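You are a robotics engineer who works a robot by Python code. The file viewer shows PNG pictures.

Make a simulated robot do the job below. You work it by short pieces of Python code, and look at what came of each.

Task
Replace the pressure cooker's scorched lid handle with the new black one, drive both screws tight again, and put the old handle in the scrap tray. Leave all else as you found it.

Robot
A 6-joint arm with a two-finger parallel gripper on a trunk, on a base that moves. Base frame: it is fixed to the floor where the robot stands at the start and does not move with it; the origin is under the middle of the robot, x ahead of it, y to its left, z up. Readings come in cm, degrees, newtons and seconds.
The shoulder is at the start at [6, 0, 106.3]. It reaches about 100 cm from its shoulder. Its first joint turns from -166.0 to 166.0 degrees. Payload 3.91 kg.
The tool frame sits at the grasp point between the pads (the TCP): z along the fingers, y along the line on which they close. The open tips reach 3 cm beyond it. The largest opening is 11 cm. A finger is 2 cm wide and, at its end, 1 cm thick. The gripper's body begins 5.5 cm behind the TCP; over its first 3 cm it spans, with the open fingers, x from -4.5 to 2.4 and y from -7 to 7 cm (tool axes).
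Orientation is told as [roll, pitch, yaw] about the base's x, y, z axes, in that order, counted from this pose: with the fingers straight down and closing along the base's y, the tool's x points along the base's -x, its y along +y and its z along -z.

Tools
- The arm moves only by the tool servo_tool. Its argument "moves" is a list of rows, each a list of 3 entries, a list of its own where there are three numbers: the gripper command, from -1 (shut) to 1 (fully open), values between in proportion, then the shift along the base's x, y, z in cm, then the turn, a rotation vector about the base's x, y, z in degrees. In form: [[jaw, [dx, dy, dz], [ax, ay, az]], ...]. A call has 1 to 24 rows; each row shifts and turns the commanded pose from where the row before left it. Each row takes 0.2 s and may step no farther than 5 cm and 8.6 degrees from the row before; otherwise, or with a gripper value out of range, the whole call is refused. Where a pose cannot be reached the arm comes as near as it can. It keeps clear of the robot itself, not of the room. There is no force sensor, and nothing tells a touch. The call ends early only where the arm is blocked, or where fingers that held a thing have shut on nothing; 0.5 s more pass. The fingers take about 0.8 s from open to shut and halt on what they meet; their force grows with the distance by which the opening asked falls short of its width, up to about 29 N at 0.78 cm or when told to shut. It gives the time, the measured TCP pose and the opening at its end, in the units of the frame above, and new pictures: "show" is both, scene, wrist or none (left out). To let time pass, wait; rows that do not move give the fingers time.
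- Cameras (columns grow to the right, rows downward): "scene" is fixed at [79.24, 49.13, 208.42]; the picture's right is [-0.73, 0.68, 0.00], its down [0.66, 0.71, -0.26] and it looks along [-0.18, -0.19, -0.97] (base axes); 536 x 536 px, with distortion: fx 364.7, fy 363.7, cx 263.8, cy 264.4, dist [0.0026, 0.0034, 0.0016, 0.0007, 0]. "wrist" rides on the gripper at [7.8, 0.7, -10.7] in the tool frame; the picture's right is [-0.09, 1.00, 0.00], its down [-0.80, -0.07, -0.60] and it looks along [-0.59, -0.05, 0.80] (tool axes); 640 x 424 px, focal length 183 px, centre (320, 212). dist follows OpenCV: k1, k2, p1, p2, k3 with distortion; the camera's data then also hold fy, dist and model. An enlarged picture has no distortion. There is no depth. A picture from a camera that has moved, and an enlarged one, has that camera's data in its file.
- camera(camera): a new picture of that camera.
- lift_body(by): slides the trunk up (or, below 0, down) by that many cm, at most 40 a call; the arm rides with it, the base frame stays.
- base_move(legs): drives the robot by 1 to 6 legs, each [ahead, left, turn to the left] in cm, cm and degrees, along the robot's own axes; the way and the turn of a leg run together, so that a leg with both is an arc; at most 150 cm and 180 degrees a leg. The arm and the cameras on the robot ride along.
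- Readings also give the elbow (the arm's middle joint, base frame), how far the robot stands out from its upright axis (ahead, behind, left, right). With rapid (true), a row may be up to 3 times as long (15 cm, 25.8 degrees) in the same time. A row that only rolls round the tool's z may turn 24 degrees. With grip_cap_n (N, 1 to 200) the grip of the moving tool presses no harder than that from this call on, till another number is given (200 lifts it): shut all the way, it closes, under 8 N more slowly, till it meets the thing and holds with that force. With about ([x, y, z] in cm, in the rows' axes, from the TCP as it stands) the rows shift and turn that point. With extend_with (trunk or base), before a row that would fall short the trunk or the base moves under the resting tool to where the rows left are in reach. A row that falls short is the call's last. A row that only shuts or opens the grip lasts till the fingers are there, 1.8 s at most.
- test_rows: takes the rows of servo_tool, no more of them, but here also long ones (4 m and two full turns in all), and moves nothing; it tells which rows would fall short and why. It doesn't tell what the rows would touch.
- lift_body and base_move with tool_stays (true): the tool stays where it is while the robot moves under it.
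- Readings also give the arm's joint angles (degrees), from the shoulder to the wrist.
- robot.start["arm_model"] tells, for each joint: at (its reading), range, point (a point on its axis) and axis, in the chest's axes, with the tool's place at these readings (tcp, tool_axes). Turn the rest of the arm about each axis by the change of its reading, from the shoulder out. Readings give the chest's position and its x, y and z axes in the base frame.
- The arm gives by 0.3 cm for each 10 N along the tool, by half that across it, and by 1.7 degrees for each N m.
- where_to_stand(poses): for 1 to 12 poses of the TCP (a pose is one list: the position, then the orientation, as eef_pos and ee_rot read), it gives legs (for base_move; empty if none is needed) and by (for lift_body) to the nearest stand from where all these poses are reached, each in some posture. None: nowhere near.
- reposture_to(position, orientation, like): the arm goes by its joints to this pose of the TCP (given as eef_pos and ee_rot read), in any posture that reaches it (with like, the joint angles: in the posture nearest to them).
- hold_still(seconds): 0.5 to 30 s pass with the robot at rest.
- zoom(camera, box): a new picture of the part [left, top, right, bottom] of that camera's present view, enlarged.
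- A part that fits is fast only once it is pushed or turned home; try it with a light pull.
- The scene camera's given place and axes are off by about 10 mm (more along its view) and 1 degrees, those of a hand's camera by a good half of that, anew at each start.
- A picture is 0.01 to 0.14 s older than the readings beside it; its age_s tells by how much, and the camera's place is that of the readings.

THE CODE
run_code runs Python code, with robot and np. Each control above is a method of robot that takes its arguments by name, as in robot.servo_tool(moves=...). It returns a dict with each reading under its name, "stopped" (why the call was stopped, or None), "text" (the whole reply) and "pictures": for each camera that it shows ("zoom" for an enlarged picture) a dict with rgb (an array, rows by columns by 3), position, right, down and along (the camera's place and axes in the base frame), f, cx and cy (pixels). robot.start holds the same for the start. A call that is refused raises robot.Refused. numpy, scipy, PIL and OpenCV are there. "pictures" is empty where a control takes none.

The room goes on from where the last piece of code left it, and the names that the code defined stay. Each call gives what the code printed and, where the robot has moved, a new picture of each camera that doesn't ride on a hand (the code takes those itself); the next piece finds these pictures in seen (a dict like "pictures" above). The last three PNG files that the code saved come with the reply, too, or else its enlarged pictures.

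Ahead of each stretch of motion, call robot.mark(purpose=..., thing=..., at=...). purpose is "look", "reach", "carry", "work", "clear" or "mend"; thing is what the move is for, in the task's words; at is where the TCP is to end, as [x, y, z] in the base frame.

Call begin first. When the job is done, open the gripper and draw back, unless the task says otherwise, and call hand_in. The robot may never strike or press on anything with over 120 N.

Request:
begin()

```text
The code runs in /workdir/runs/start0.
time_s: 0.0
eef_pos: [-0.34, 44.51, 124.12]
ee_rot: [-0.1, 0.0, 0.0]
gripper_width: 11.03
joint angles: [-106.4, 17.5, 0.0, 71.2, 0.0, 91.3, 106.4]
elbow: [3.81, 7.94, 149.0]
trunk travel left (down, up): [-47.8, 6.2]
robot x, y, heading: [-0.09, 0.08, -0.1]
stands out: [28.0, 28.0, 51.5, 28.0]
chest position: [-0.12, 0.08, 106.33]
chest axes: [[1.0, 0.0, 0.0008], [0.0, 1.0, -0.0012], [-0.0008, 0.0012, 1.0]]
at 0 s; pictures: scene
```

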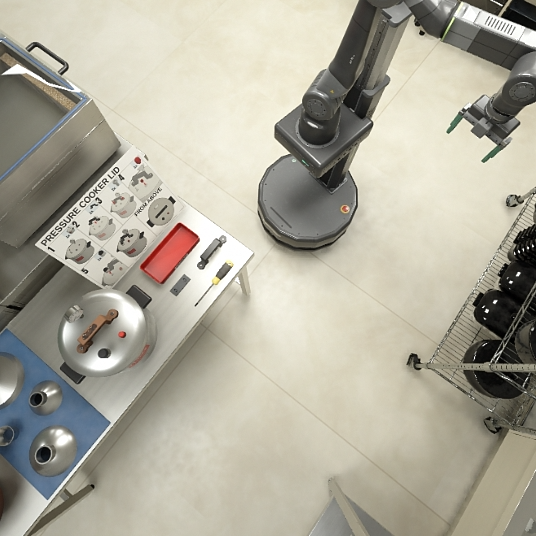

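```python
from PIL import Image
import json
print({k:(v if k not in('pictures',) else list(v.keys())) for k,v in robot.start.items()})
def sv(p,name,scale=1):
    im=Image.fromarray(p['rgb'])
    if scale!=1: im=im.resize((int(im.width*scale),int(im.height*scale)),Image.LANCZOS)
    im.save(name)
z1=robot.zoom(camera='scene',box=[30,140,190,300])['pictures']['zoom']; sv(z1,'z1.png',2)
z2=robot.zoom(camera='scene',box=[50,275,170,395])['pictures']['zoom']; sv(z2,'z2.png',2)
z3=robot.zoom(camera='scene',box=[135,205,255,325])['pictures']['zoom']; sv(z3,'z3.png',2)
print({k:v for k,v in z1.items() if k!='rgb'}, z1['rgb'].shape)
```

```text
{'stopped': None, 'text': 'time_s: 0.0\neef_pos: [-0.34, 44.51, 124.12]\nee_rot: [-0.1, 0.0, 0.0]\ngripper_width: 11.03\njoint angles: [-106.4, 17.5, 0.0, 71.2, 0.0, 91.3, 106.4]\nelbow: [3.81, 7.94, 149.0]\ntrunk travel left (down, up): [-47.8, 6.2]\nrobot x, y, heading: [-0.09, 0.08, -0.1]\nstands out: [28.0, 28.0, 51.5, 28.0]\nchest position: [-0.12, 0.08, 106.33]\nchest axes: [[1.0, 0.0, 0.0008], [0.0, 1.0, -0.0012], [-0.0008, 0.0012, 1.0]]', 'time_s': 0.0, 'eef_pos': [-0.34, 44.51, 124.12], 'ee_rot': [-0.1, 0.0, 0.0], 'gripper_width': 11.03, 'joint angles': [-106.4, 17.5, 0.0, 71.2, 0.0, 91.3, 106.4], 'elbow': [3.81, 7.94, 149.0], 'trunk travel left (down, up)': [-47.8, 6.2], 'robot x, y, heading': [-0.09, 0.08, -0.1], 'stands out': [28.0, 28.0, 51.5, 28.0], 'chest position': [-0.12, 0.08, 106.33], 'chest axes': [[1.0, 0.0, 0.0008], [0.0, 1.0, -0.0012], [-0.0008, 0.0012, 1.0]], 'pictures': ['scene', 'wrist'], 'arm_model': {'at': [-106.43, 17.51, 0.0, 71.2, -0.01, 91.28, 106.43], 'range': [[-164.0, 164.0], [-84.0, 118.0], [0.0, 0.0], [2.0, 152.0], [-164.0, 164.0], [-115.0, 115.0], [-172.0, 172.0]], 'point': [[6.07, -0.11, -17.99], [6.08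, -0.13, 0.01], [4.99, 3.58, 12.31], [3.81, 7.65, 42.53], [0.51, 18.81, 37.81], [-0.16, 44.13, 38.39], [-0.17, 44.14, 31.39]], 'axis': [[-0.0008, 0.0012, -1.0], [-0.9592, -0.2828, 0.0004], [0.0, 0.0, 0.0], [-0.9592, -0.2828, 0.0004], [-0.2827, 0.9589, 0.0239], [-0.9592, -0.2828, 0.0003], [-0.0007, 0.0015, -1.0]], 'slides': [False, False, False, False, False, False, False], 'tcp': [-0.18, 44.16, 17.89], 'tool_axes': [[-1.0, 0.0001, 0.0007], [0.0001, 1.0, 0.0015], [-0.0007, 0.0015, -1.0]]}}
{'position': array([ 79.24,  49.13, 208.42]), 'right': array([-0.7317,  0.6816,  0.    ]), 'down': array([ 0.6587,  0.7072, -0.257 ]), 'along': array([-0.1752, -0.188 , -0.9664]), 'f': 1216.2, 'cx': 781.1, 'cy': 416.8, 'age_s': 0.038} (536, 536, 3)
at 0 s; pictures: z1.png, z2.png, z3.png
```

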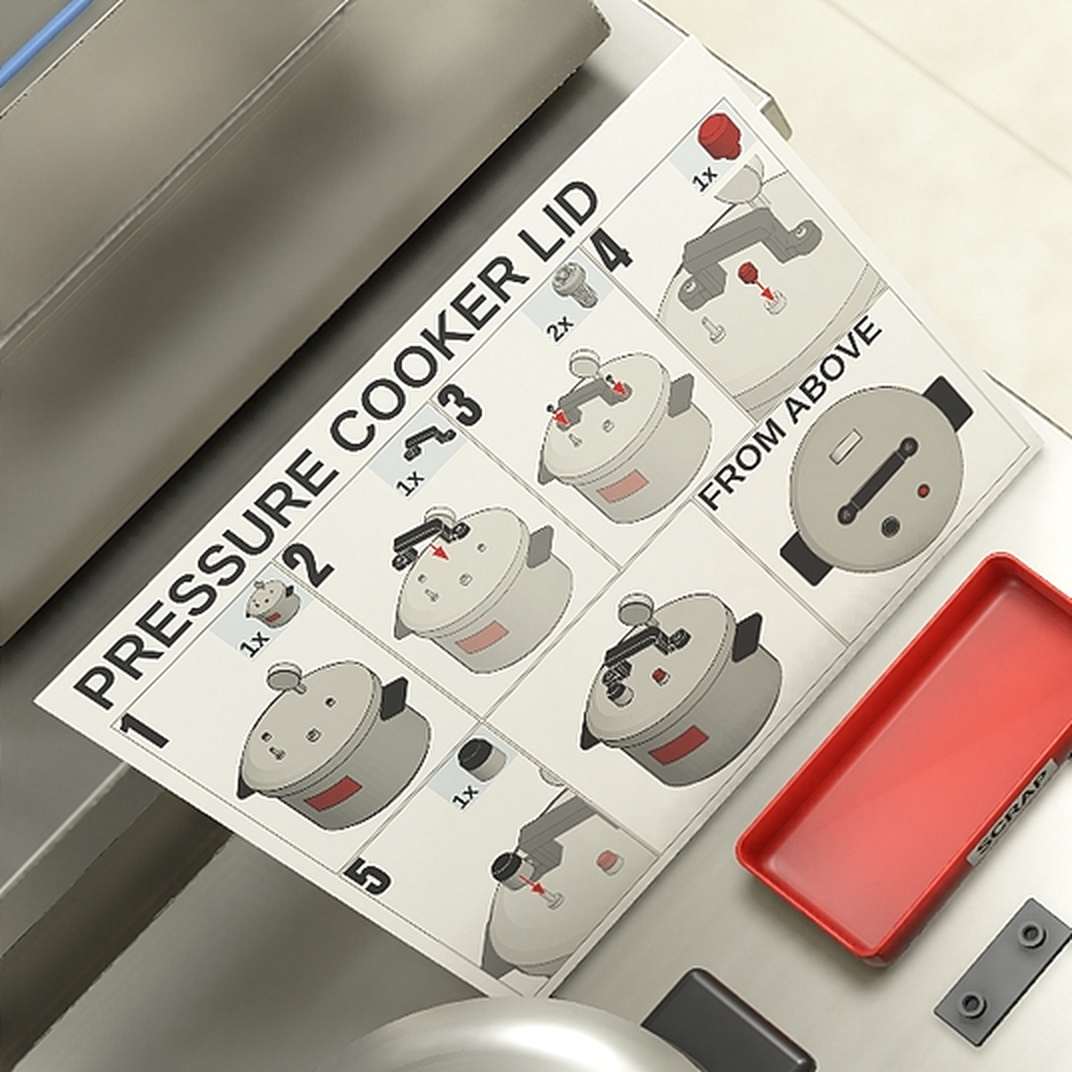

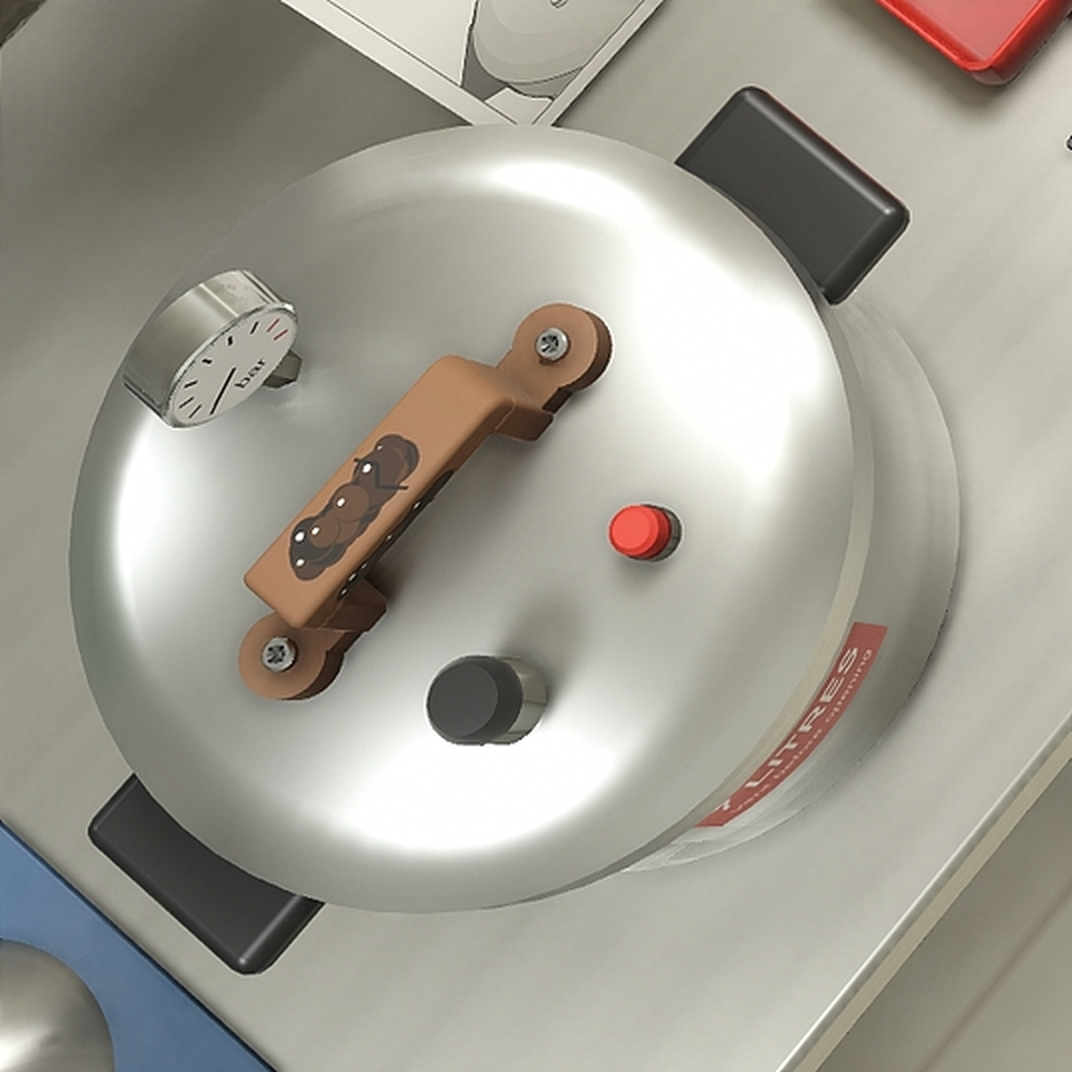

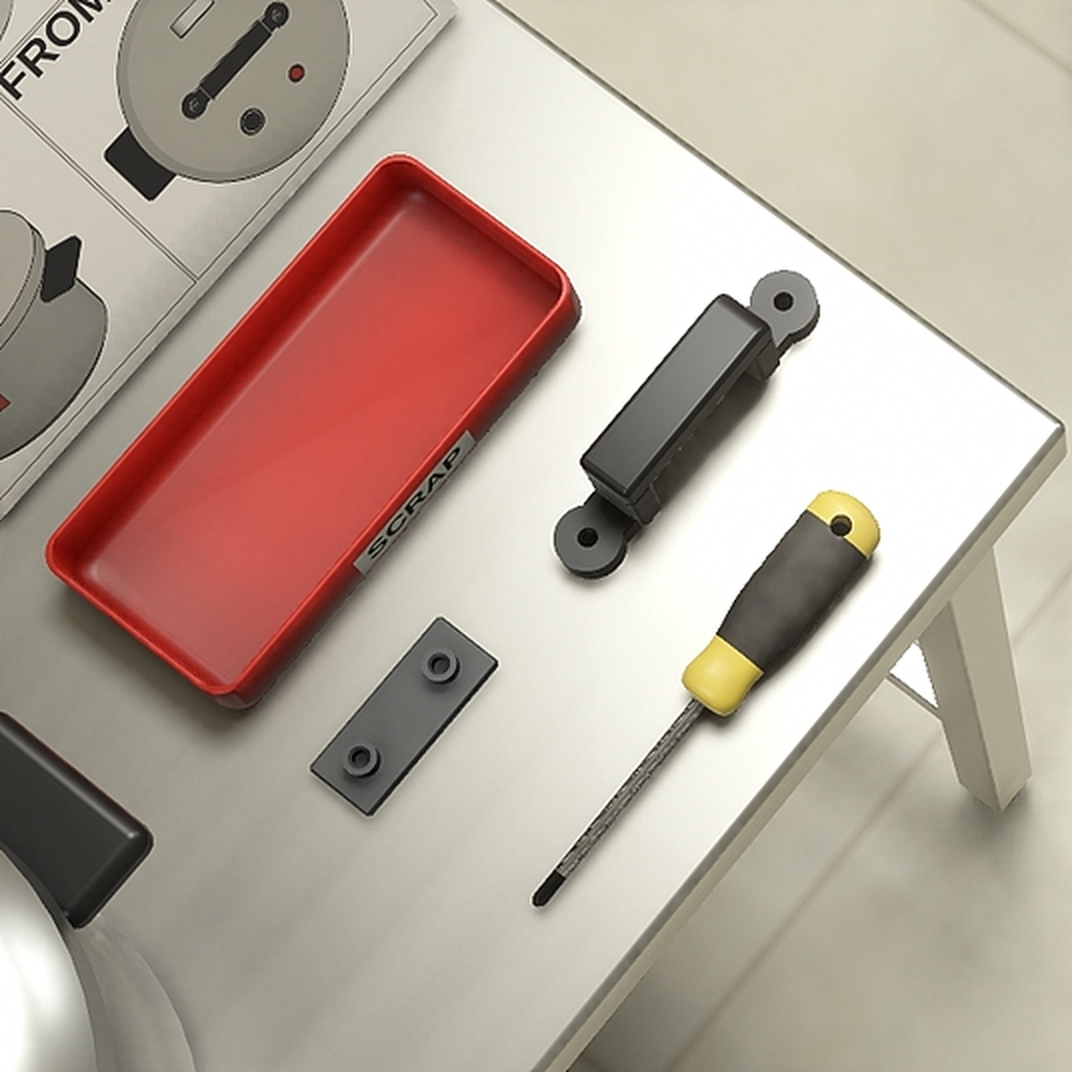

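```python
def zm(cam,box,name=None,s=2):
    z=robot.zoom(camera=cam,box=box)['pictures']['zoom']
    if name: sv(z,name,s)
    return z
a=zm('scene',[68,300,128,360],'z1.png')
b=zm('scene',[160,260,220,320],'z2.png')
w=robot.start['pictures']['wrist']; sv(w,'z3.png',1.5)
print({k:v for k,v in w.items() if k!='rgb'})
print({k:v for k,v in robot.start['pictures']['scene'].items() if k!='rgb'})
```

```text
{'position': array([ -8.22,  45.23, 134.83]), 'right': array([ 0.0891,  0.996 , -0.0019]), 'down': array([ 0.7996, -0.0704,  0.5964]), 'along': array([ 0.594 , -0.0546, -0.8027]), 'f': 183.0, 'cx': 320.0, 'cy': 212.0, 'age_s': 0.021}
{'position': array([ 79.24,  49.13, 208.42]), 'right': array([-0.7317,  0.6816,  0.    ]), 'down': array([ 0.6587,  0.7072, -0.257 ]), 'along': array([-0.1752, -0.188 , -0.9664]), 'f': 364.7, 'cx': 263.8, 'cy': 264.4, 'fy': 363.7, 'dist': array([0.0026, 0.0034, 0.0016, 0.0007, 0.    ]), 'model': 'radial', 'age_s': 0.038}
at 0 s; pictures: z1.png, z2.png, z3.png
```

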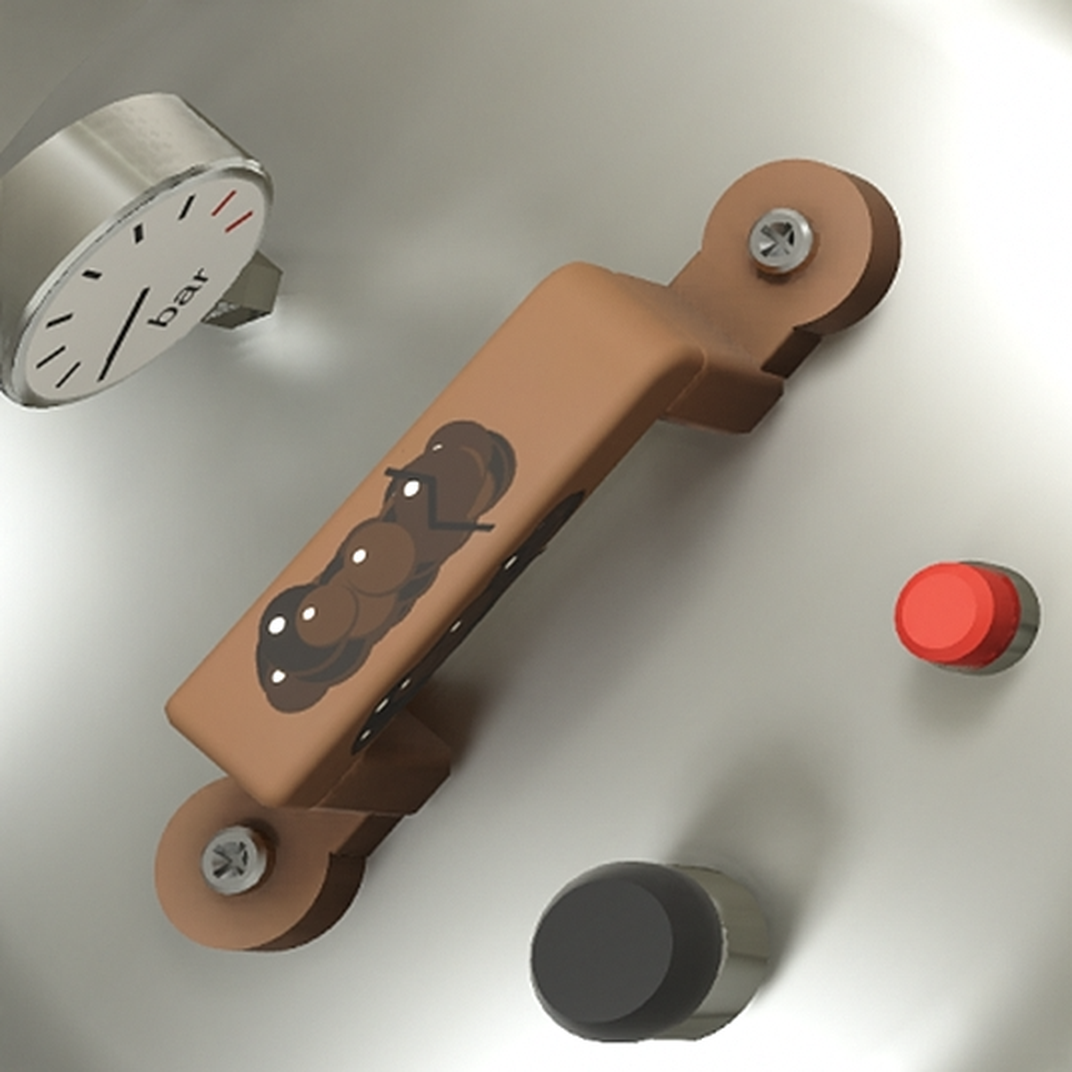

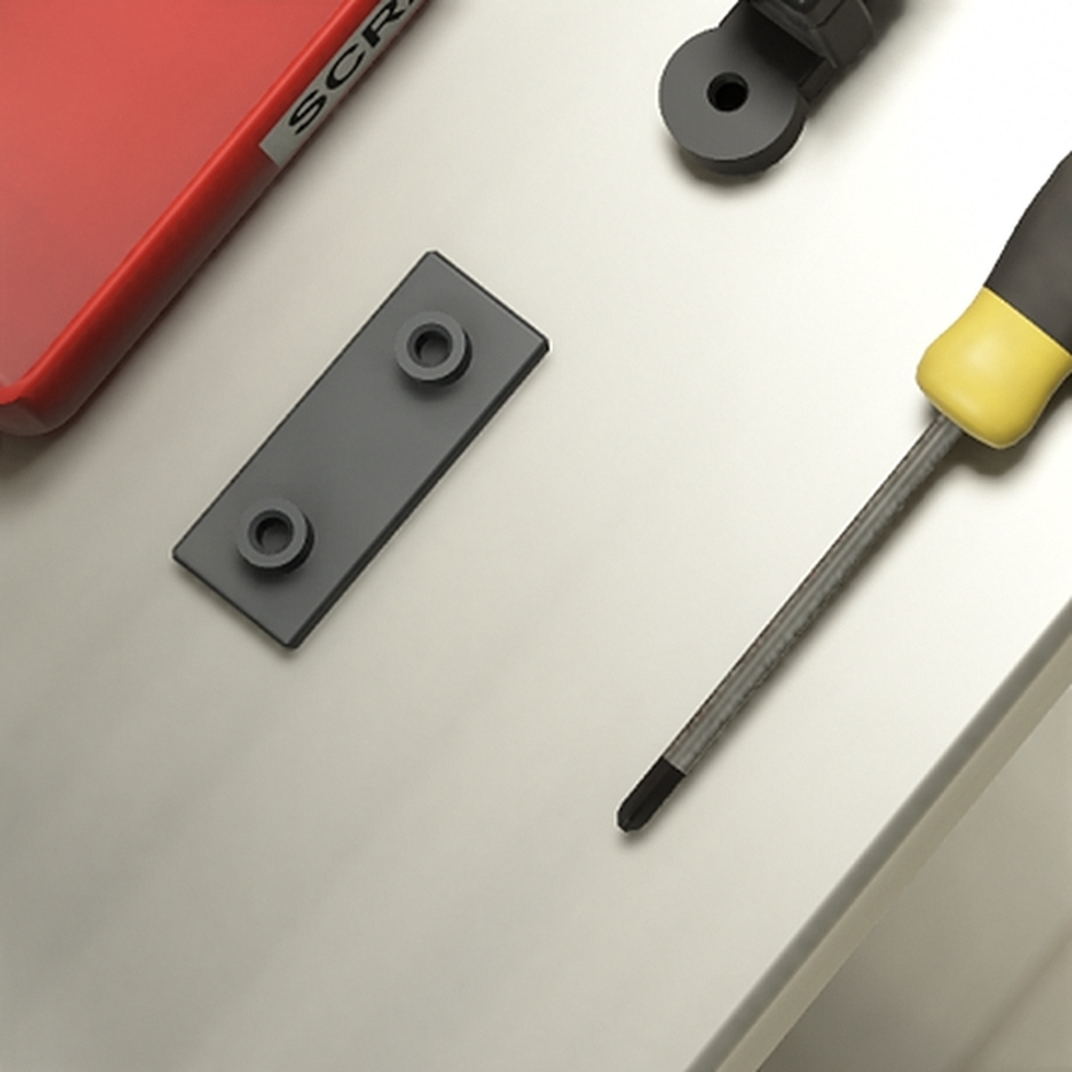

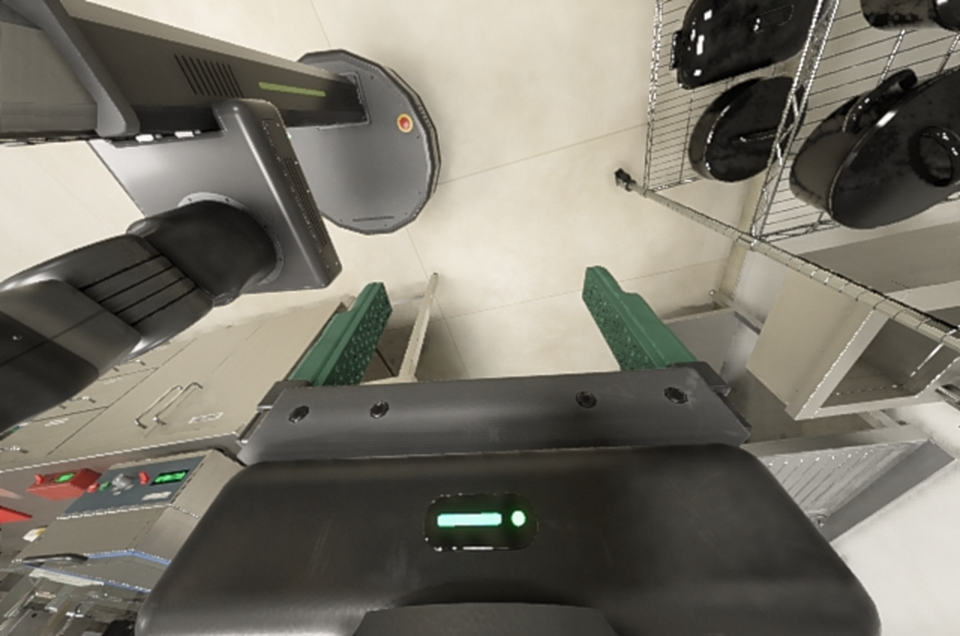

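```python
import cv2
from scipy.spatial.transform import Rotation as R
def ray(p,u,v):
    if 'dist' in p and p.get('dist') is not None:
        K=np.array([[p['f'],0,p['cx']],[0,p.get('fy',p['f']),p['cy']],[0,0,1.]])
        x,y=cv2.undistortPoints(np.array([[[u,v]]],float),K,np.array(p['dist'])).ravel()
    else:
        x=(u-p['cx'])/p['f'];y=(v-p['cy'])/p.get('fy',p['f'])
    d=np.array(p['along'])+x*np.array(p['right'])+y*np.array(p['down'])
    return np.array(p['position'],float),d/np.linalg.norm(d)
def onz(p,u,v,z):
    o,d=ray(p,u,v);return o+d*(z-o[2])/d[2]
def proj(p,P):
    d=np.array(P,float)-p['position'];z=d@p['along']
    return np.array([p['cx']+p['f']*(d@p['right'])/z,p['cy']+p.get('fy',p['f'])*(d@p['down'])/z])
def tri(rays):
    A=np.zeros((3,3));b=np.zeros(3)
    for o,d in rays:
        M=np.eye(3)-np.outer(d,d);A+=M;b+=M@o
    P=np.linalg.solve(A,b)
    return P,[round(float(np.linalg.norm(np.cross(P-o,d))),3) for o,d in rays]
np.set_printoptions(precision=2,suppress=True,linewidth=150)
S0=robot.start['pictures']['scene']
print('leg foot',onz(z3,1005/2,800/2,0))
for h in (70,75,80,85,90):
    print(h,'corner',onz(z3,1064/2,425/2,h),'butt',onz(z3,860/2,497/2,h+1.4),'tip',onz(z3,536/2,905/2,h+1),'hole1',onz(z3,783/2,301/2,h+1),'hole2',onz(z3,587/2,537/2,h+1))
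for h in (90,95,100,105,110):
    print(h,onz(z2,551/2,344/2,h),onz(z2,277/2,654/2,h),np.linalg.norm(onz(z2,551/2,344/2,h)-onz(z2,277/2,654/2,h)))
c=zm('scene',[0,150,386,536],'z1.png')
d=zm('wrist',[220,160,380,266],'z2.png',1.5)
e=zm('scene',[85,160,165,240],'z3.png')
```

```text
leg foot [60.64 15.43  0.  ]
70 corner [53.59 16.05 70.  ] butt [62.61 12.72 71.4 ] tip [84.59 16.67 71.  ] hole1 [59.05  3.49 71.  ] hole2 [72.51  5.83 71.  ]
75 corner [54.52 17.24 75.  ] butt [63.22 14.05 76.4 ] tip [84.4  17.85 76.  ] hole1 [59.78  5.15 76.  ] hole2 [72.76  7.4  76.  ]
80 corner [55.45 18.44 80.  ] butt [63.83 15.38 81.4 ] tip [84.2  19.03 81.  ] hole1 [60.51  6.81 81.  ] hole2 [73.    8.98 81.  ]
85 corner [56.37 19.63 85.  ] butt [64.43 16.7  86.4 ] tip [84.01 20.21 86.  ] hole1 [61.25  8.47 86.  ] hole2 [73.25 10.55 86.  ]
90 corner [57.3  20.83 90.  ] butt [65.04 18.03 91.4 ] tip [83.81 21.4  91.  ] hole1 [61.98 10.13 91.  ] hole2 [73.49 12.13 91.  ]
90 [105.08   4.51  90.  ] [118.84   6.73  90.  ] 13.931021324393624
95 [103.99   6.4   95.  ] [117.17   8.52  95.  ] 13.342817417773398
100 [102.9    8.28 100.  ] [115.49  10.31 100.  ] 12.754613511153151
105 [101.81  10.16 105.  ] [113.82  12.1  105.  ] 12.166409604532928
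110 [100.72  12.05 110.  ] [112.15  13.89 110.  ] 11.578205697912678
at 0 s; pictures: z1.png, z2.png, z3.png
```

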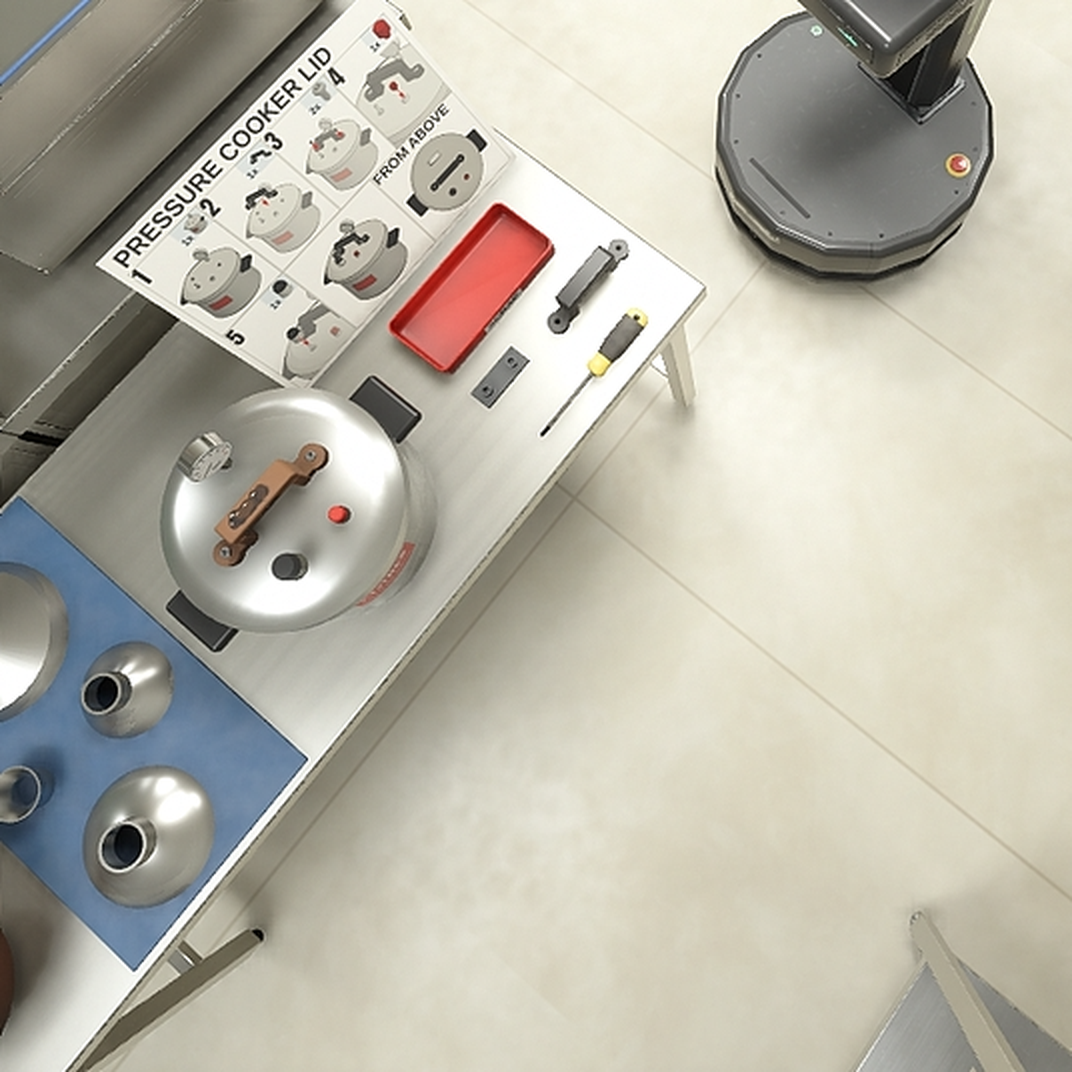

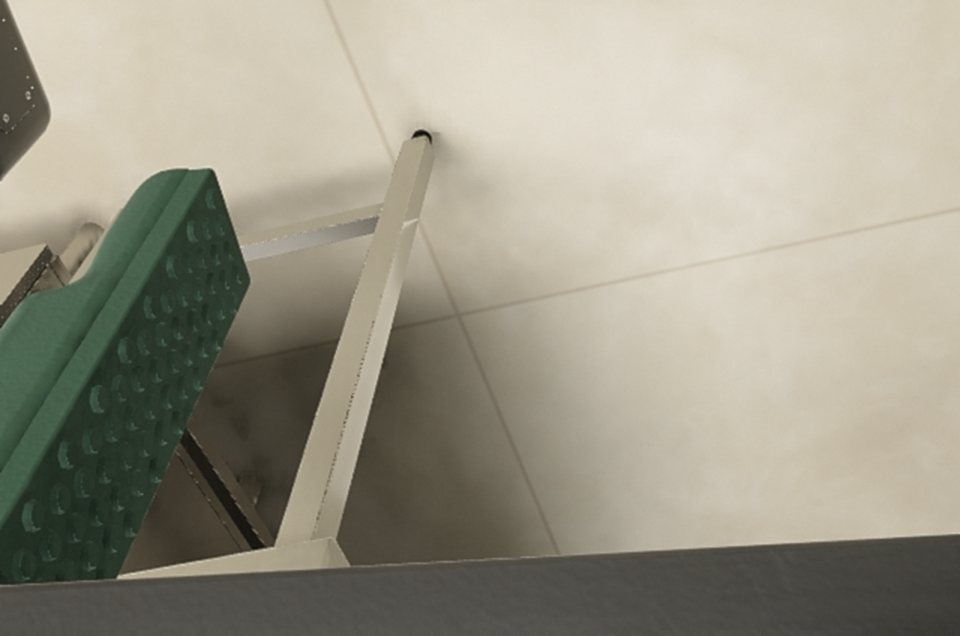

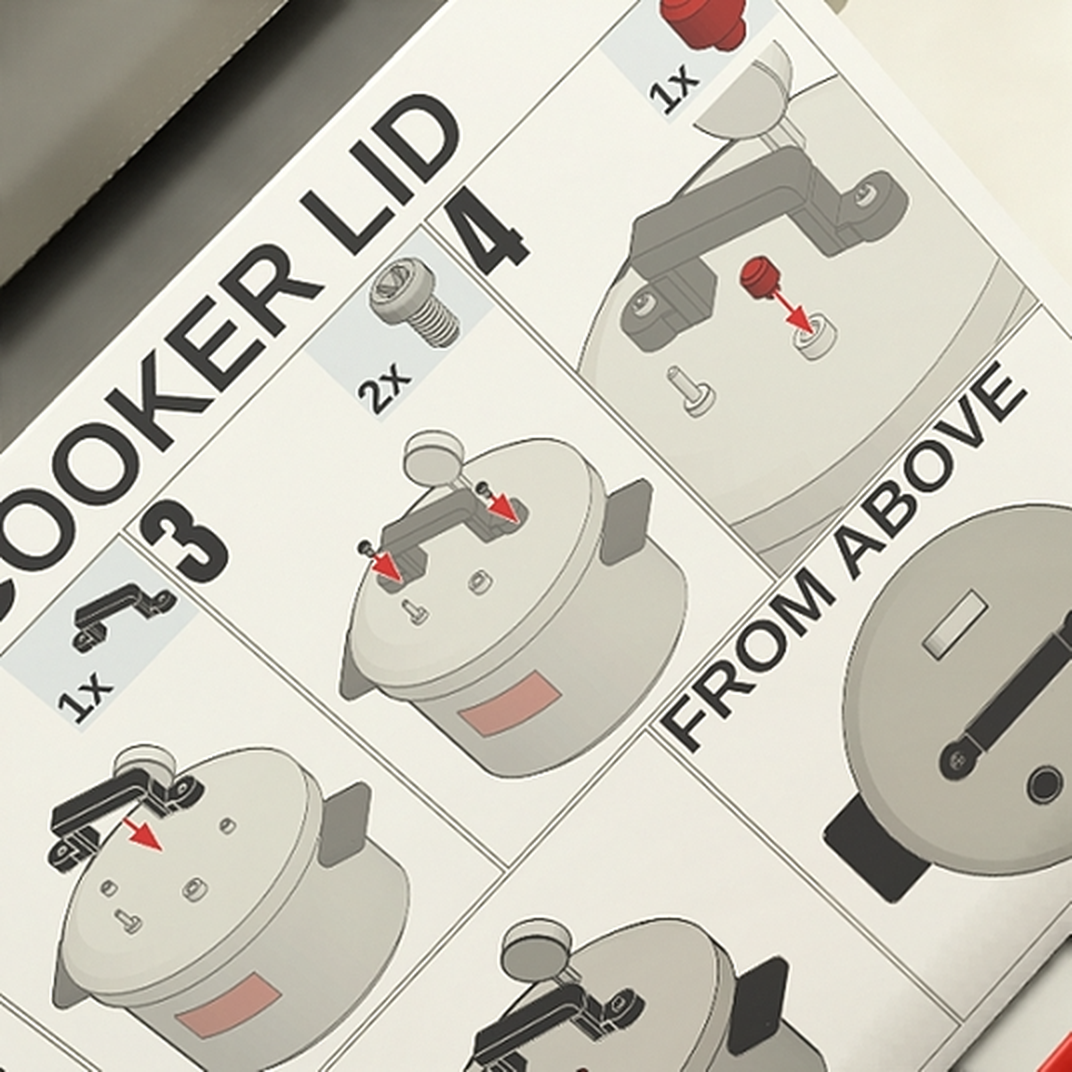

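```python
print(tri([ray(d,332/1.5,538/1.5),ray(z3,1068/2,450/2)]))
print('floor cross',onz(d,458/1.5,315/1.5,0),onz(c,578/2,500/2,0))
print('foot',onz(d,422/1.5,135/1.5,0))
for nm,uv in dict(rackwheel=(414,360),rackwheel2=(513,199),rackwheel3=(492,424),tbl2foot=(331,480),tblfoot2=(93,487),base=(305,215)).items():
    print(nm,onz(S0,*uv,0))
for h in (75,80,85):
    A=onz(c,705/2,290/2,h);B=onz(c,65/2,1070/2,h);C=onz(c,497/2,130/2,h)
    print(h,A,B,C,np.degrees(np.arctan2(*(B-A)[[1,0]])),np.degrees(np.arctan2(*(C-A)[[1,0]])))
f=zm('scene',[280,280,536,536],'z1.png')
g=zm('scene',[185,228,245,288],'z2.png')
g2=zm('wrist',[250,230,310,270],'z3.png',1.5)
```

```text
(array([55.35, 18.38, 76.2 ]), [0.081, 0.081])
floor cross [90.22 14.32  0.  ] [90.3  14.99  0.  ]
foot [59.4  14.51  0.  ]
rackwheel [ 18.1  105.02   0.  ]
rackwheel2 [-100.24   82.86    0.  ]
rackwheel3 [ 12.86 154.33   0.  ]
tbl2foot [ 94.03 115.16   0.  ]
tblfoot2 [184.55  35.07   0.  ]
base [1.51 2.79 0.  ]
75 [54.96 17.55 75.  ] [170.9   36.09  75.  ] [ 60.6 -20.4  75. ] 9.082914103497634 -81.54985166649794
80 [55.87 18.74 80.  ] [167.47  36.58  80.  ] [ 61.29 -17.79  80.  ] 9.082914103497634 -81.54985166649796
85 [56.78 19.92 85.  ] [164.03  37.07  85.  ] [ 61.99 -15.18  85.  ] 9.082914103497632 -81.54985166649797
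at 0 s; pictures: z1.png, z2.png, z3.png
```

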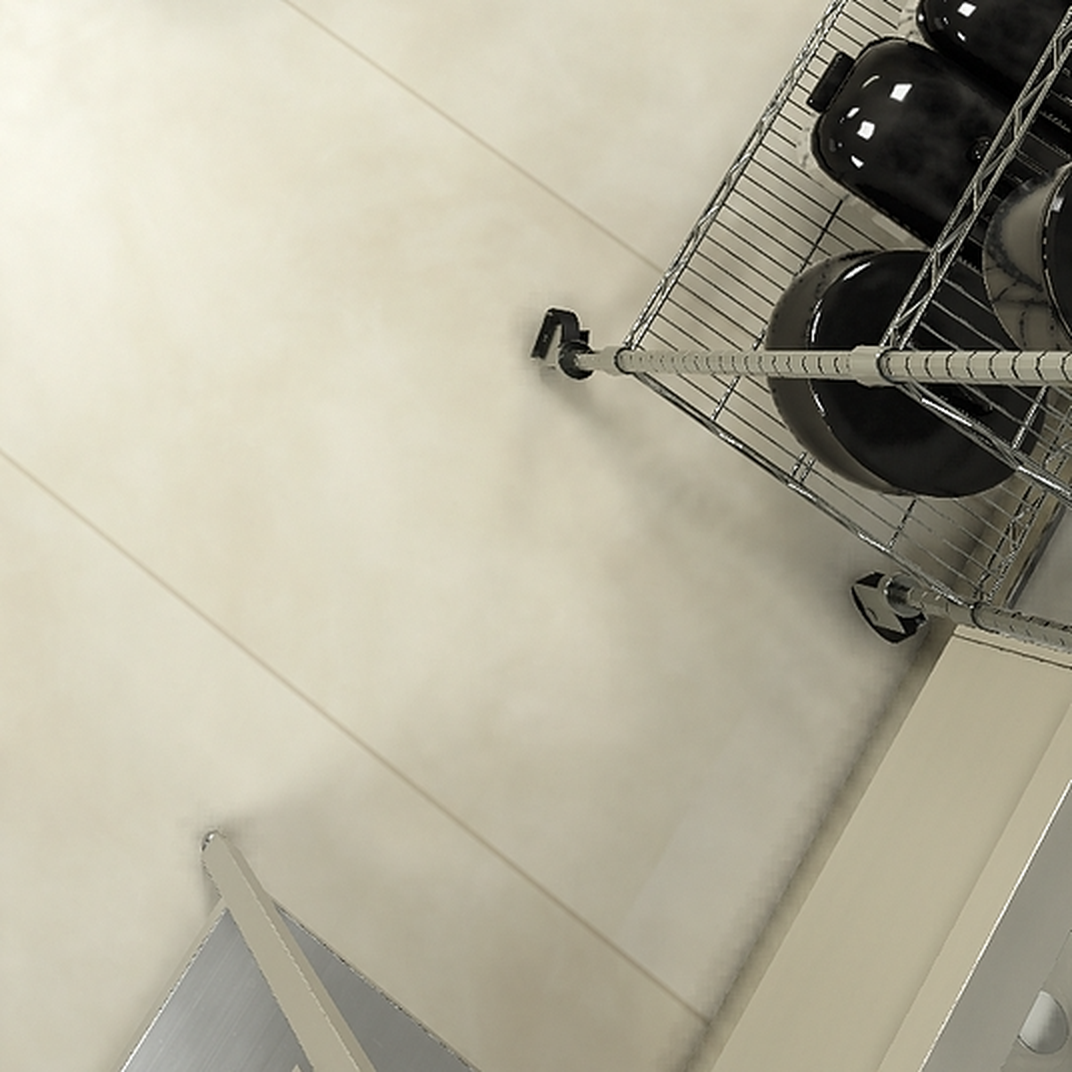

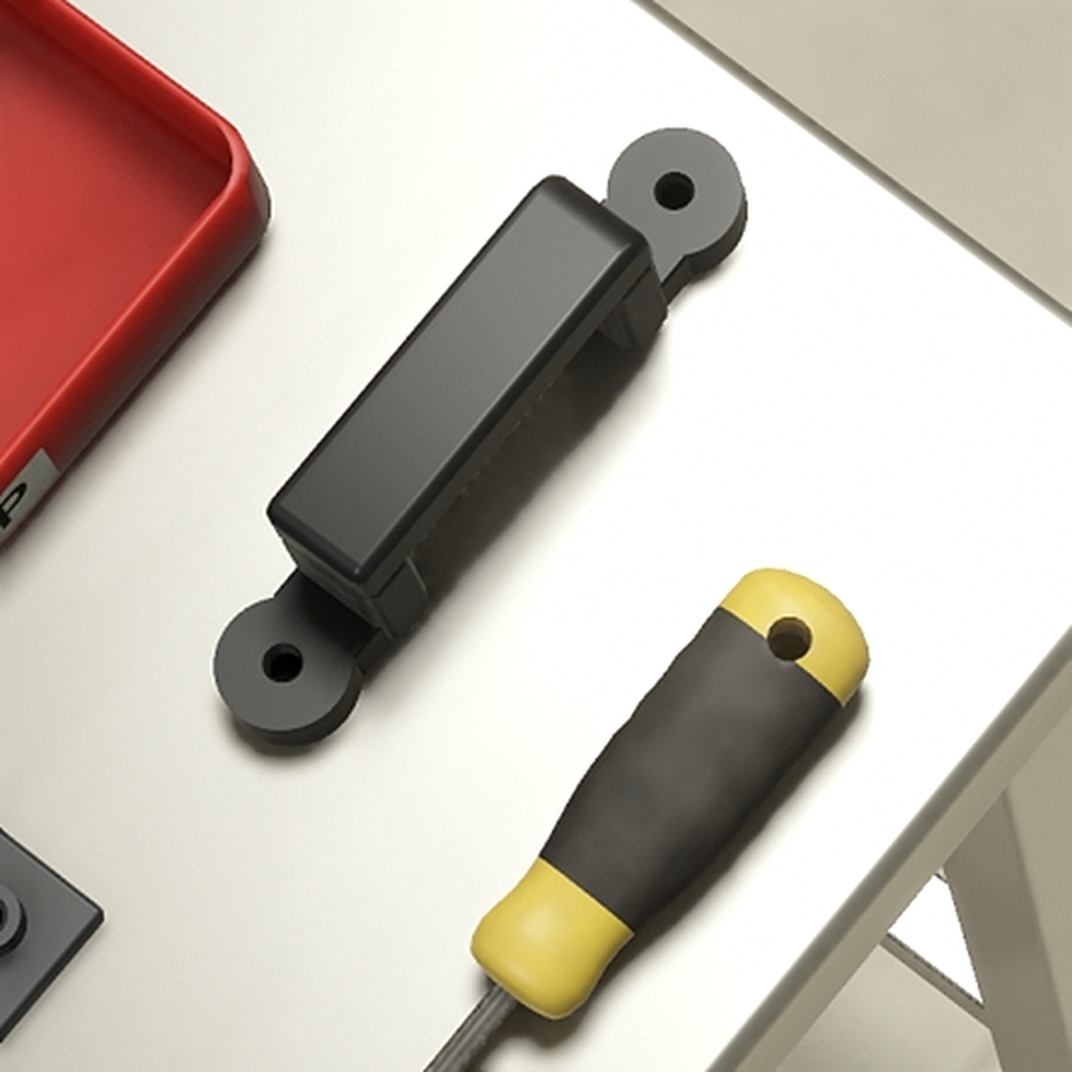

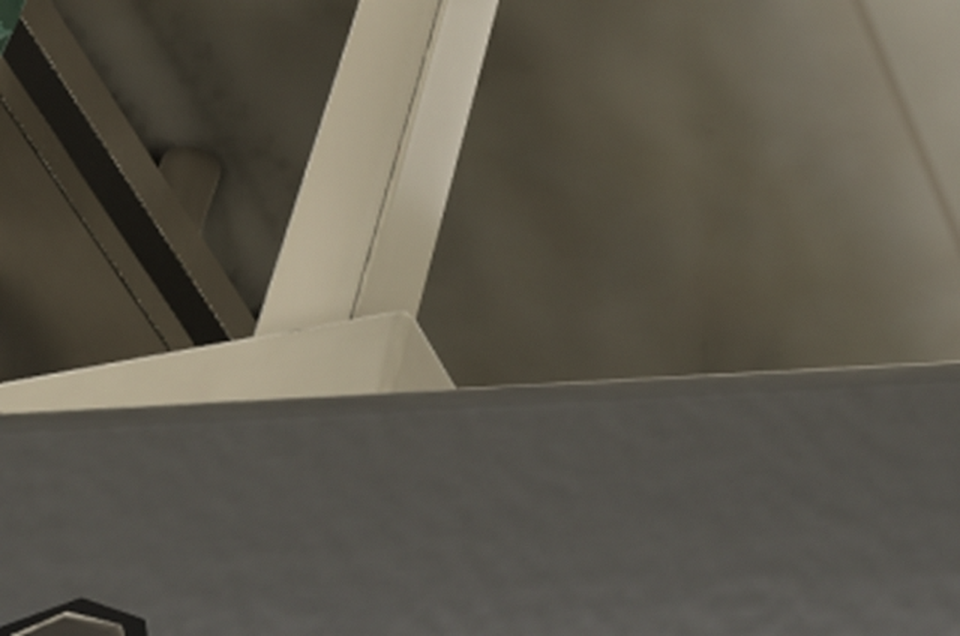

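```python
from scipy.optimize import least_squares
AM=robot.start['arm_model']
IDX=[0,1,3,4,5,6]
def fk(q,full=False):
    Rm=np.eye(3);t=np.zeros(3);pts=[]
    for k,i in enumerate(IDX):
        p=np.array(AM['point'][i]);ax=np.array(AM['axis'][i]);ax/=np.linalg.norm(ax)
        pts.append(Rm@p+t)
        Ri=R.from_rotvec(ax*np.radians(q[k]-AM['at'][i])).as_matrix()
        t=t+Rm@(p-Ri@p);Rm=Rm@Ri
    P=Rm@np.array(AM['tcp'])+t;M=Rm@np.array(AM['tool_axes']).T
    return (P,M,pts) if full else (P,M)
LO=np.array([AM['range'][i][0] for i in IDX]);HI=np.array([AM['range'][i][1] for i in IDX])
def Rz(a): return R.from_euler('z',a,degrees=True).as_matrix()
def Ry(a): return R.from_euler('y',a,degrees=True).as_matrix()
def Rx(a): return R.from_euler('x',a,degrees=True).as_matrix()
M0=np.diag([-1.,1,-1])
def rpy2M(r): return R.from_euler('xyz',r,degrees=True).as_matrix()@M0
def M2rpy(M): return R.from_matrix(M@M0.T).as_euler('xyz',degrees=True)
def ik(P,M,base,q0):
    C=np.array([base[0],base[1],base[3]]);B=Rz(base[2])
    Pl=B.T@(np.array(P)-C);Ml=B.T@M
    def f(q):
        p,m=fk(q);return np.r_[p-Pl,30*R.from_matrix(m@Ml.T).as_rotvec()]
    s=least_squares(f,q0)
    return s.x,np.linalg.norm(s.fun)
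TH=26
def Mgrasp(az,th): return Rz(az+180)@Ry(90-th)@M0   # fingers toward az, th below level, camera up
Mg=Mgrasp(10,TH);print(Mg, M2rpy(Mg))
base=[94,63,-81,112]
print('grasp',ik([66,15.8,82.4],Mg,base,[50,50,80,-60,80,0]))
def Mdrv(eaz,th): return Rz(eaz+180)@Ry(-th)@M0    # driver upright, camera side toward eaz
print(Mdrv(0,TH)@np.array([np.sin(np.radians(TH)),0,np.cos(np.radians(TH))]),Mdrv(0,TH)[:,0])
for S in ([102.7,8.6,101],[115.2,10.7,101],[80,8,81]):
    q=np.array([0,20,90,0,60,0.]);print(S)
    for e in range(-80,281,45):
        q,er=ik(np.array(S)+[0,0,18.7],Mdrv(e,TH),base,q if e>-80 else [0,30,70,0,100,170]);print(e,q,round(er,2))
for P in ([67,8,84],[74,-3,84],[109,9.6,103]):
    for e in (10,190): print(P,e,ik(P,Mdrv(e,0),base,[0,30,80,0,60,0]))
g=zm('scene',[436,70,536,170],'z1.png')
g2=zm('wrist',[170,140,500,360],'z2.png',1.8)
```

```text
[[ 0.43  0.17  0.89]
 [ 0.08 -0.98  0.16]
 [ 0.9   0.   -0.44]] [   0.   64. -170.]
grasp (array([ 50.9 ,  84.38,  45.32,  35.08, 105.26,  29.44]), np.float64(4.693524557481144e-14))
[-0.  0. -1.] [ 0.9  -0.   -0.44]
[102.7, 8.6, 101]
-80 [ -6.84  38.42  60.2    2.61 107.21 186.05] 0.0
-35 [-13.45  35.72  67.66 -13.88  98.69 148.04] 0.0
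10 [-17.5   28.49  80.89 -25.38  79.58 113.16] 0.0
55 [-16.41  20.35  92.63 -27.26  56.62  73.51] 0.0
100 [-9.45 16.2  93.98 -5.4  44.16 11.44] 0.0
145 [  0.23  19.57  84.67  21.61  58.95 -54.75] 0.0
190 [  3.36  27.72  72.66  26.09  82.53 -98.5 ] 0.0
235 [  -0.2    35.22   62.58   18.06  100.87 -135.31] 0.0
280 [  -6.84   38.42   60.2     2.61  107.21 -173.95] 0.0
[115.2, 10.7, 101]
-80 [-18.97  40.09  56.43   8.11 108.17 198.83] 0.0
-35 [-25.7   39.27  60.99  -9.1  104.15 159.39] 0.0
10 [-30.68  33.06  73.45 -22.49  87.3  123.51] 0.0
55 [-31.4   24.67  86.9  -28.17  64.34  86.88] 0.0
100 [-26.37  18.74  92.66 -15.28  45.84  33.82] 0.0
145 [-16.98  19.61  85.76  15.45  52.54 -36.09] 0.0
190 [-11.4   26.82  73.95  26.34  75.75 -85.42] 0.0
235 [ -13.11   35.09   62.18   21.69   97.   -122.94] 0.0
280 [ -18.97   40.09   56.43    8.11  108.17 -161.17] 0.0
[80, 8, 81]
-80 [ 15.66  53.2   70.78  -7.36  81.08 166.11] 0.0
-35 [ 10.59  48.93  83.07 -23.88  65.01 136.88] 0.0
10 [ 10.3   43.08  98.53 -41.33  40.72 111.14] 0.0
55 [ 16.95  39.06 108.91 -54.16  14.3   77.92] 0.0
100 [  36.21   39.54  107.88 -125.49  -18.97   92.68] 0.0
145 [  41.88   44.16   95.64 -142.34  -45.75   64.04] 0.0
190 [  40.37   49.96   80.24 -159.38  -68.89   37.86] 0.0
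235 [  34.76   53.59   69.3  -175.97  -82.76    7.81] 0.0
280 [  28.07   52.78   67.76 -192.45  -82.65  -24.92] 0.0
[67, 8, 84] 10 (array([31.97, 64.12, 75.63, -0.05, 40.18, 57.06]), np.float64(6.440851917509434e-10))
[67, 8, 84] 190 (array([  31.97,   64.12,   75.63,   -0.05,   40.18, -122.94]), np.float64(9.625039443910084e-10))
[74, -3, 84] 10 (array([22.27, 69.95, 59.82, -0.06, 50.17, 66.76]), np.float64(3.460525185745634e-11))
[74, -3, 84] 190 (array([  22.27,   69.95,   59.82,   -0.06,   50.17, -113.24]), np.float64(3.0088086758605837e-12))
[109, 9.6, 103] 10 (array([-15.25,  38.5 ,  87.59,  -0.1 ,  53.89, 104.29]), np.float64(1.2550421799426607e-09))
[109, 9.6, 103] 190 (array([-15.25,  38.5 ,  87.59,  -0.1 ,  53.89, -75.71]), np.float64(7.80081091327057e-14))
at 0 s; pictures: z1.png, z2.png
```

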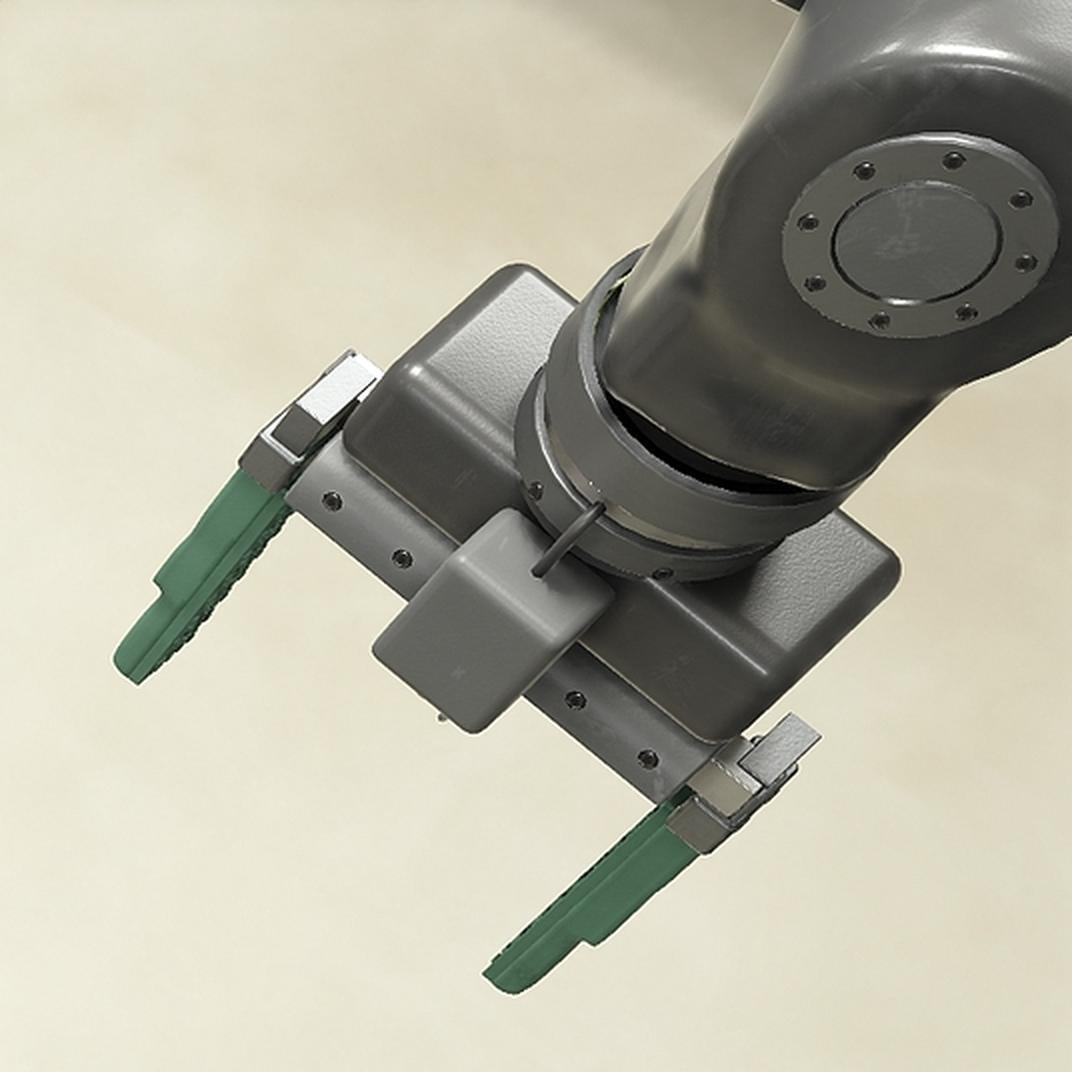

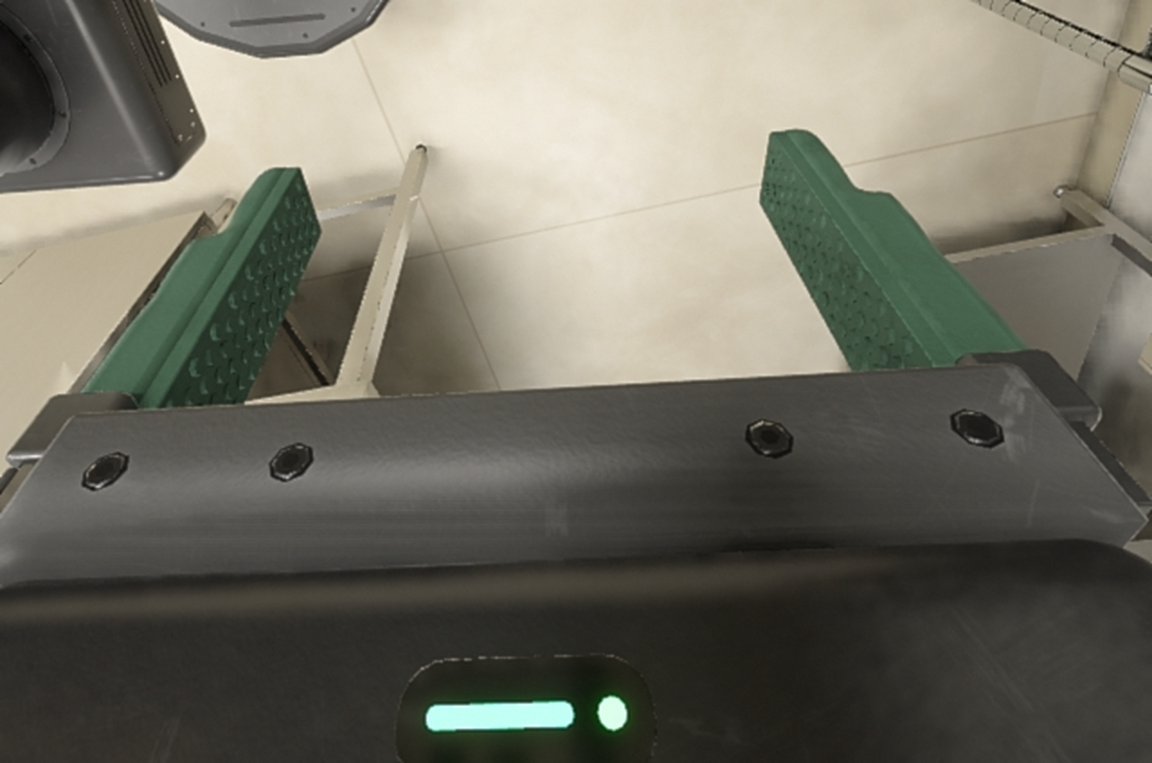

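```python
def show(r):
    print({k:r.get(k) for k in ('stopped','time_s','eef_pos','ee_rot','gripper_width','joint angles','robot x, y, heading','chest position')})
def arc_leg(cur,tgt):
    dth=np.radians(tgt[2]-cur[2]);ch=(Rz(-cur[2])@np.r_[np.array(tgt[:2])-cur[:2],0])
    k=1 if abs(dth)<1e-6 else (dth/2)/np.sin(dth/2)
    v=Rz(-np.degrees(dth)/2)@ch*k
    return [float(v[0]),float(v[1]),float(np.degrees(dth))]
TG=[93,62.5,-81]
leg=arc_leg(np.array(robot.start['robot x, y, heading']),TG);print(leg)
robot.mark(purpose='reach',thing='screwdriver',at=[66,15.8,82.4])
r=robot.lift_body(by=5.7);show(r)
r=robot.base_move(legs=[[x*0.3 for x in leg]]);show(r)
th=np.radians(leg[2]*.3);exp=Rz(np.degrees(th)/2)@np.r_[np.array(leg[:2])*.3,0]*np.sin(th/2)/(th/2)
print('expected',exp)
cur=np.array(r['robot x, y, heading'])
if np.linalg.norm(cur[:2]-exp[:2])<3.5 and not r['stopped']:
    r=robot.base_move(legs=[arc_leg(cur,TG)]);show(r)
print(r['text'])
```

```text
[32.81199750379297, 117.46548371470668, -80.9]
{'stopped': None, 'time_s': 1.3, 'eef_pos': [-0.56, 44.46, 129.91], 'ee_rot': [-0.1, -0.1, 0.0], 'gripper_width': 11.03, 'joint angles': [-106.5, 17.6, 0.0, 71.3, 0.0, 91.3, 106.5], 'robot x, y, heading': [-0.09, 0.08, -0.1], 'chest position': [-0.11, 0.08, 112.07]}
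{'stopped': None, 'time_s': 3.9, 'eef_pos': [35.0, 72.89, 129.82], 'ee_rot': [-0.2, -0.1, -24.1], 'gripper_width': 11.03, 'joint angles': [-106.5, 17.6, 0.0, 71.2, 0.0, 91.3, 106.5], 'robot x, y, heading': [17.05, 32.36, -24.4], 'chest position': [17.03, 32.4, 112.1]}
expected [16.9  32.14  0.  ]
{'stopped': None, 'time_s': 8.8, 'eef_pos': [136.81, 71.24, 129.81], 'ee_rot': [0.0, -0.1, -80.5], 'gripper_width': 11.03, 'joint angles': [-106.5, 17.6, 0.0, 71.2, 0.0, 91.3, 106.5], 'robot x, y, heading': [93.16, 63.22, -80.4], 'chest position': [93.2, 63.54, 112.01]}
time_s: 8.8
eef_pos: [136.81, 71.24, 129.81]
ee_rot: [0.0, -0.1, -80.5]
gripper_width: 11.03
joint angles: [-106.5, 17.6, 0.0, 71.2, 0.0, 91.3, 106.5]
elbow: [101.36, 61.12, 154.25]
trunk travel left (down, up): [-53.6, 0.4]
robot x, y, heading: [93.16, 63.22, -80.4]
stands out: [28.0, 28.0, 51.5, 28.0]
chest position: [93.2, 63.54, 112.01]
chest axes: [[0.1655, -0.9862, 0.0008], [0.9862, 0.1655, -0.0014], [0.0012, 0.001, 1.0]]
cut short: leg 1
at 9 s; pictures: scene
```

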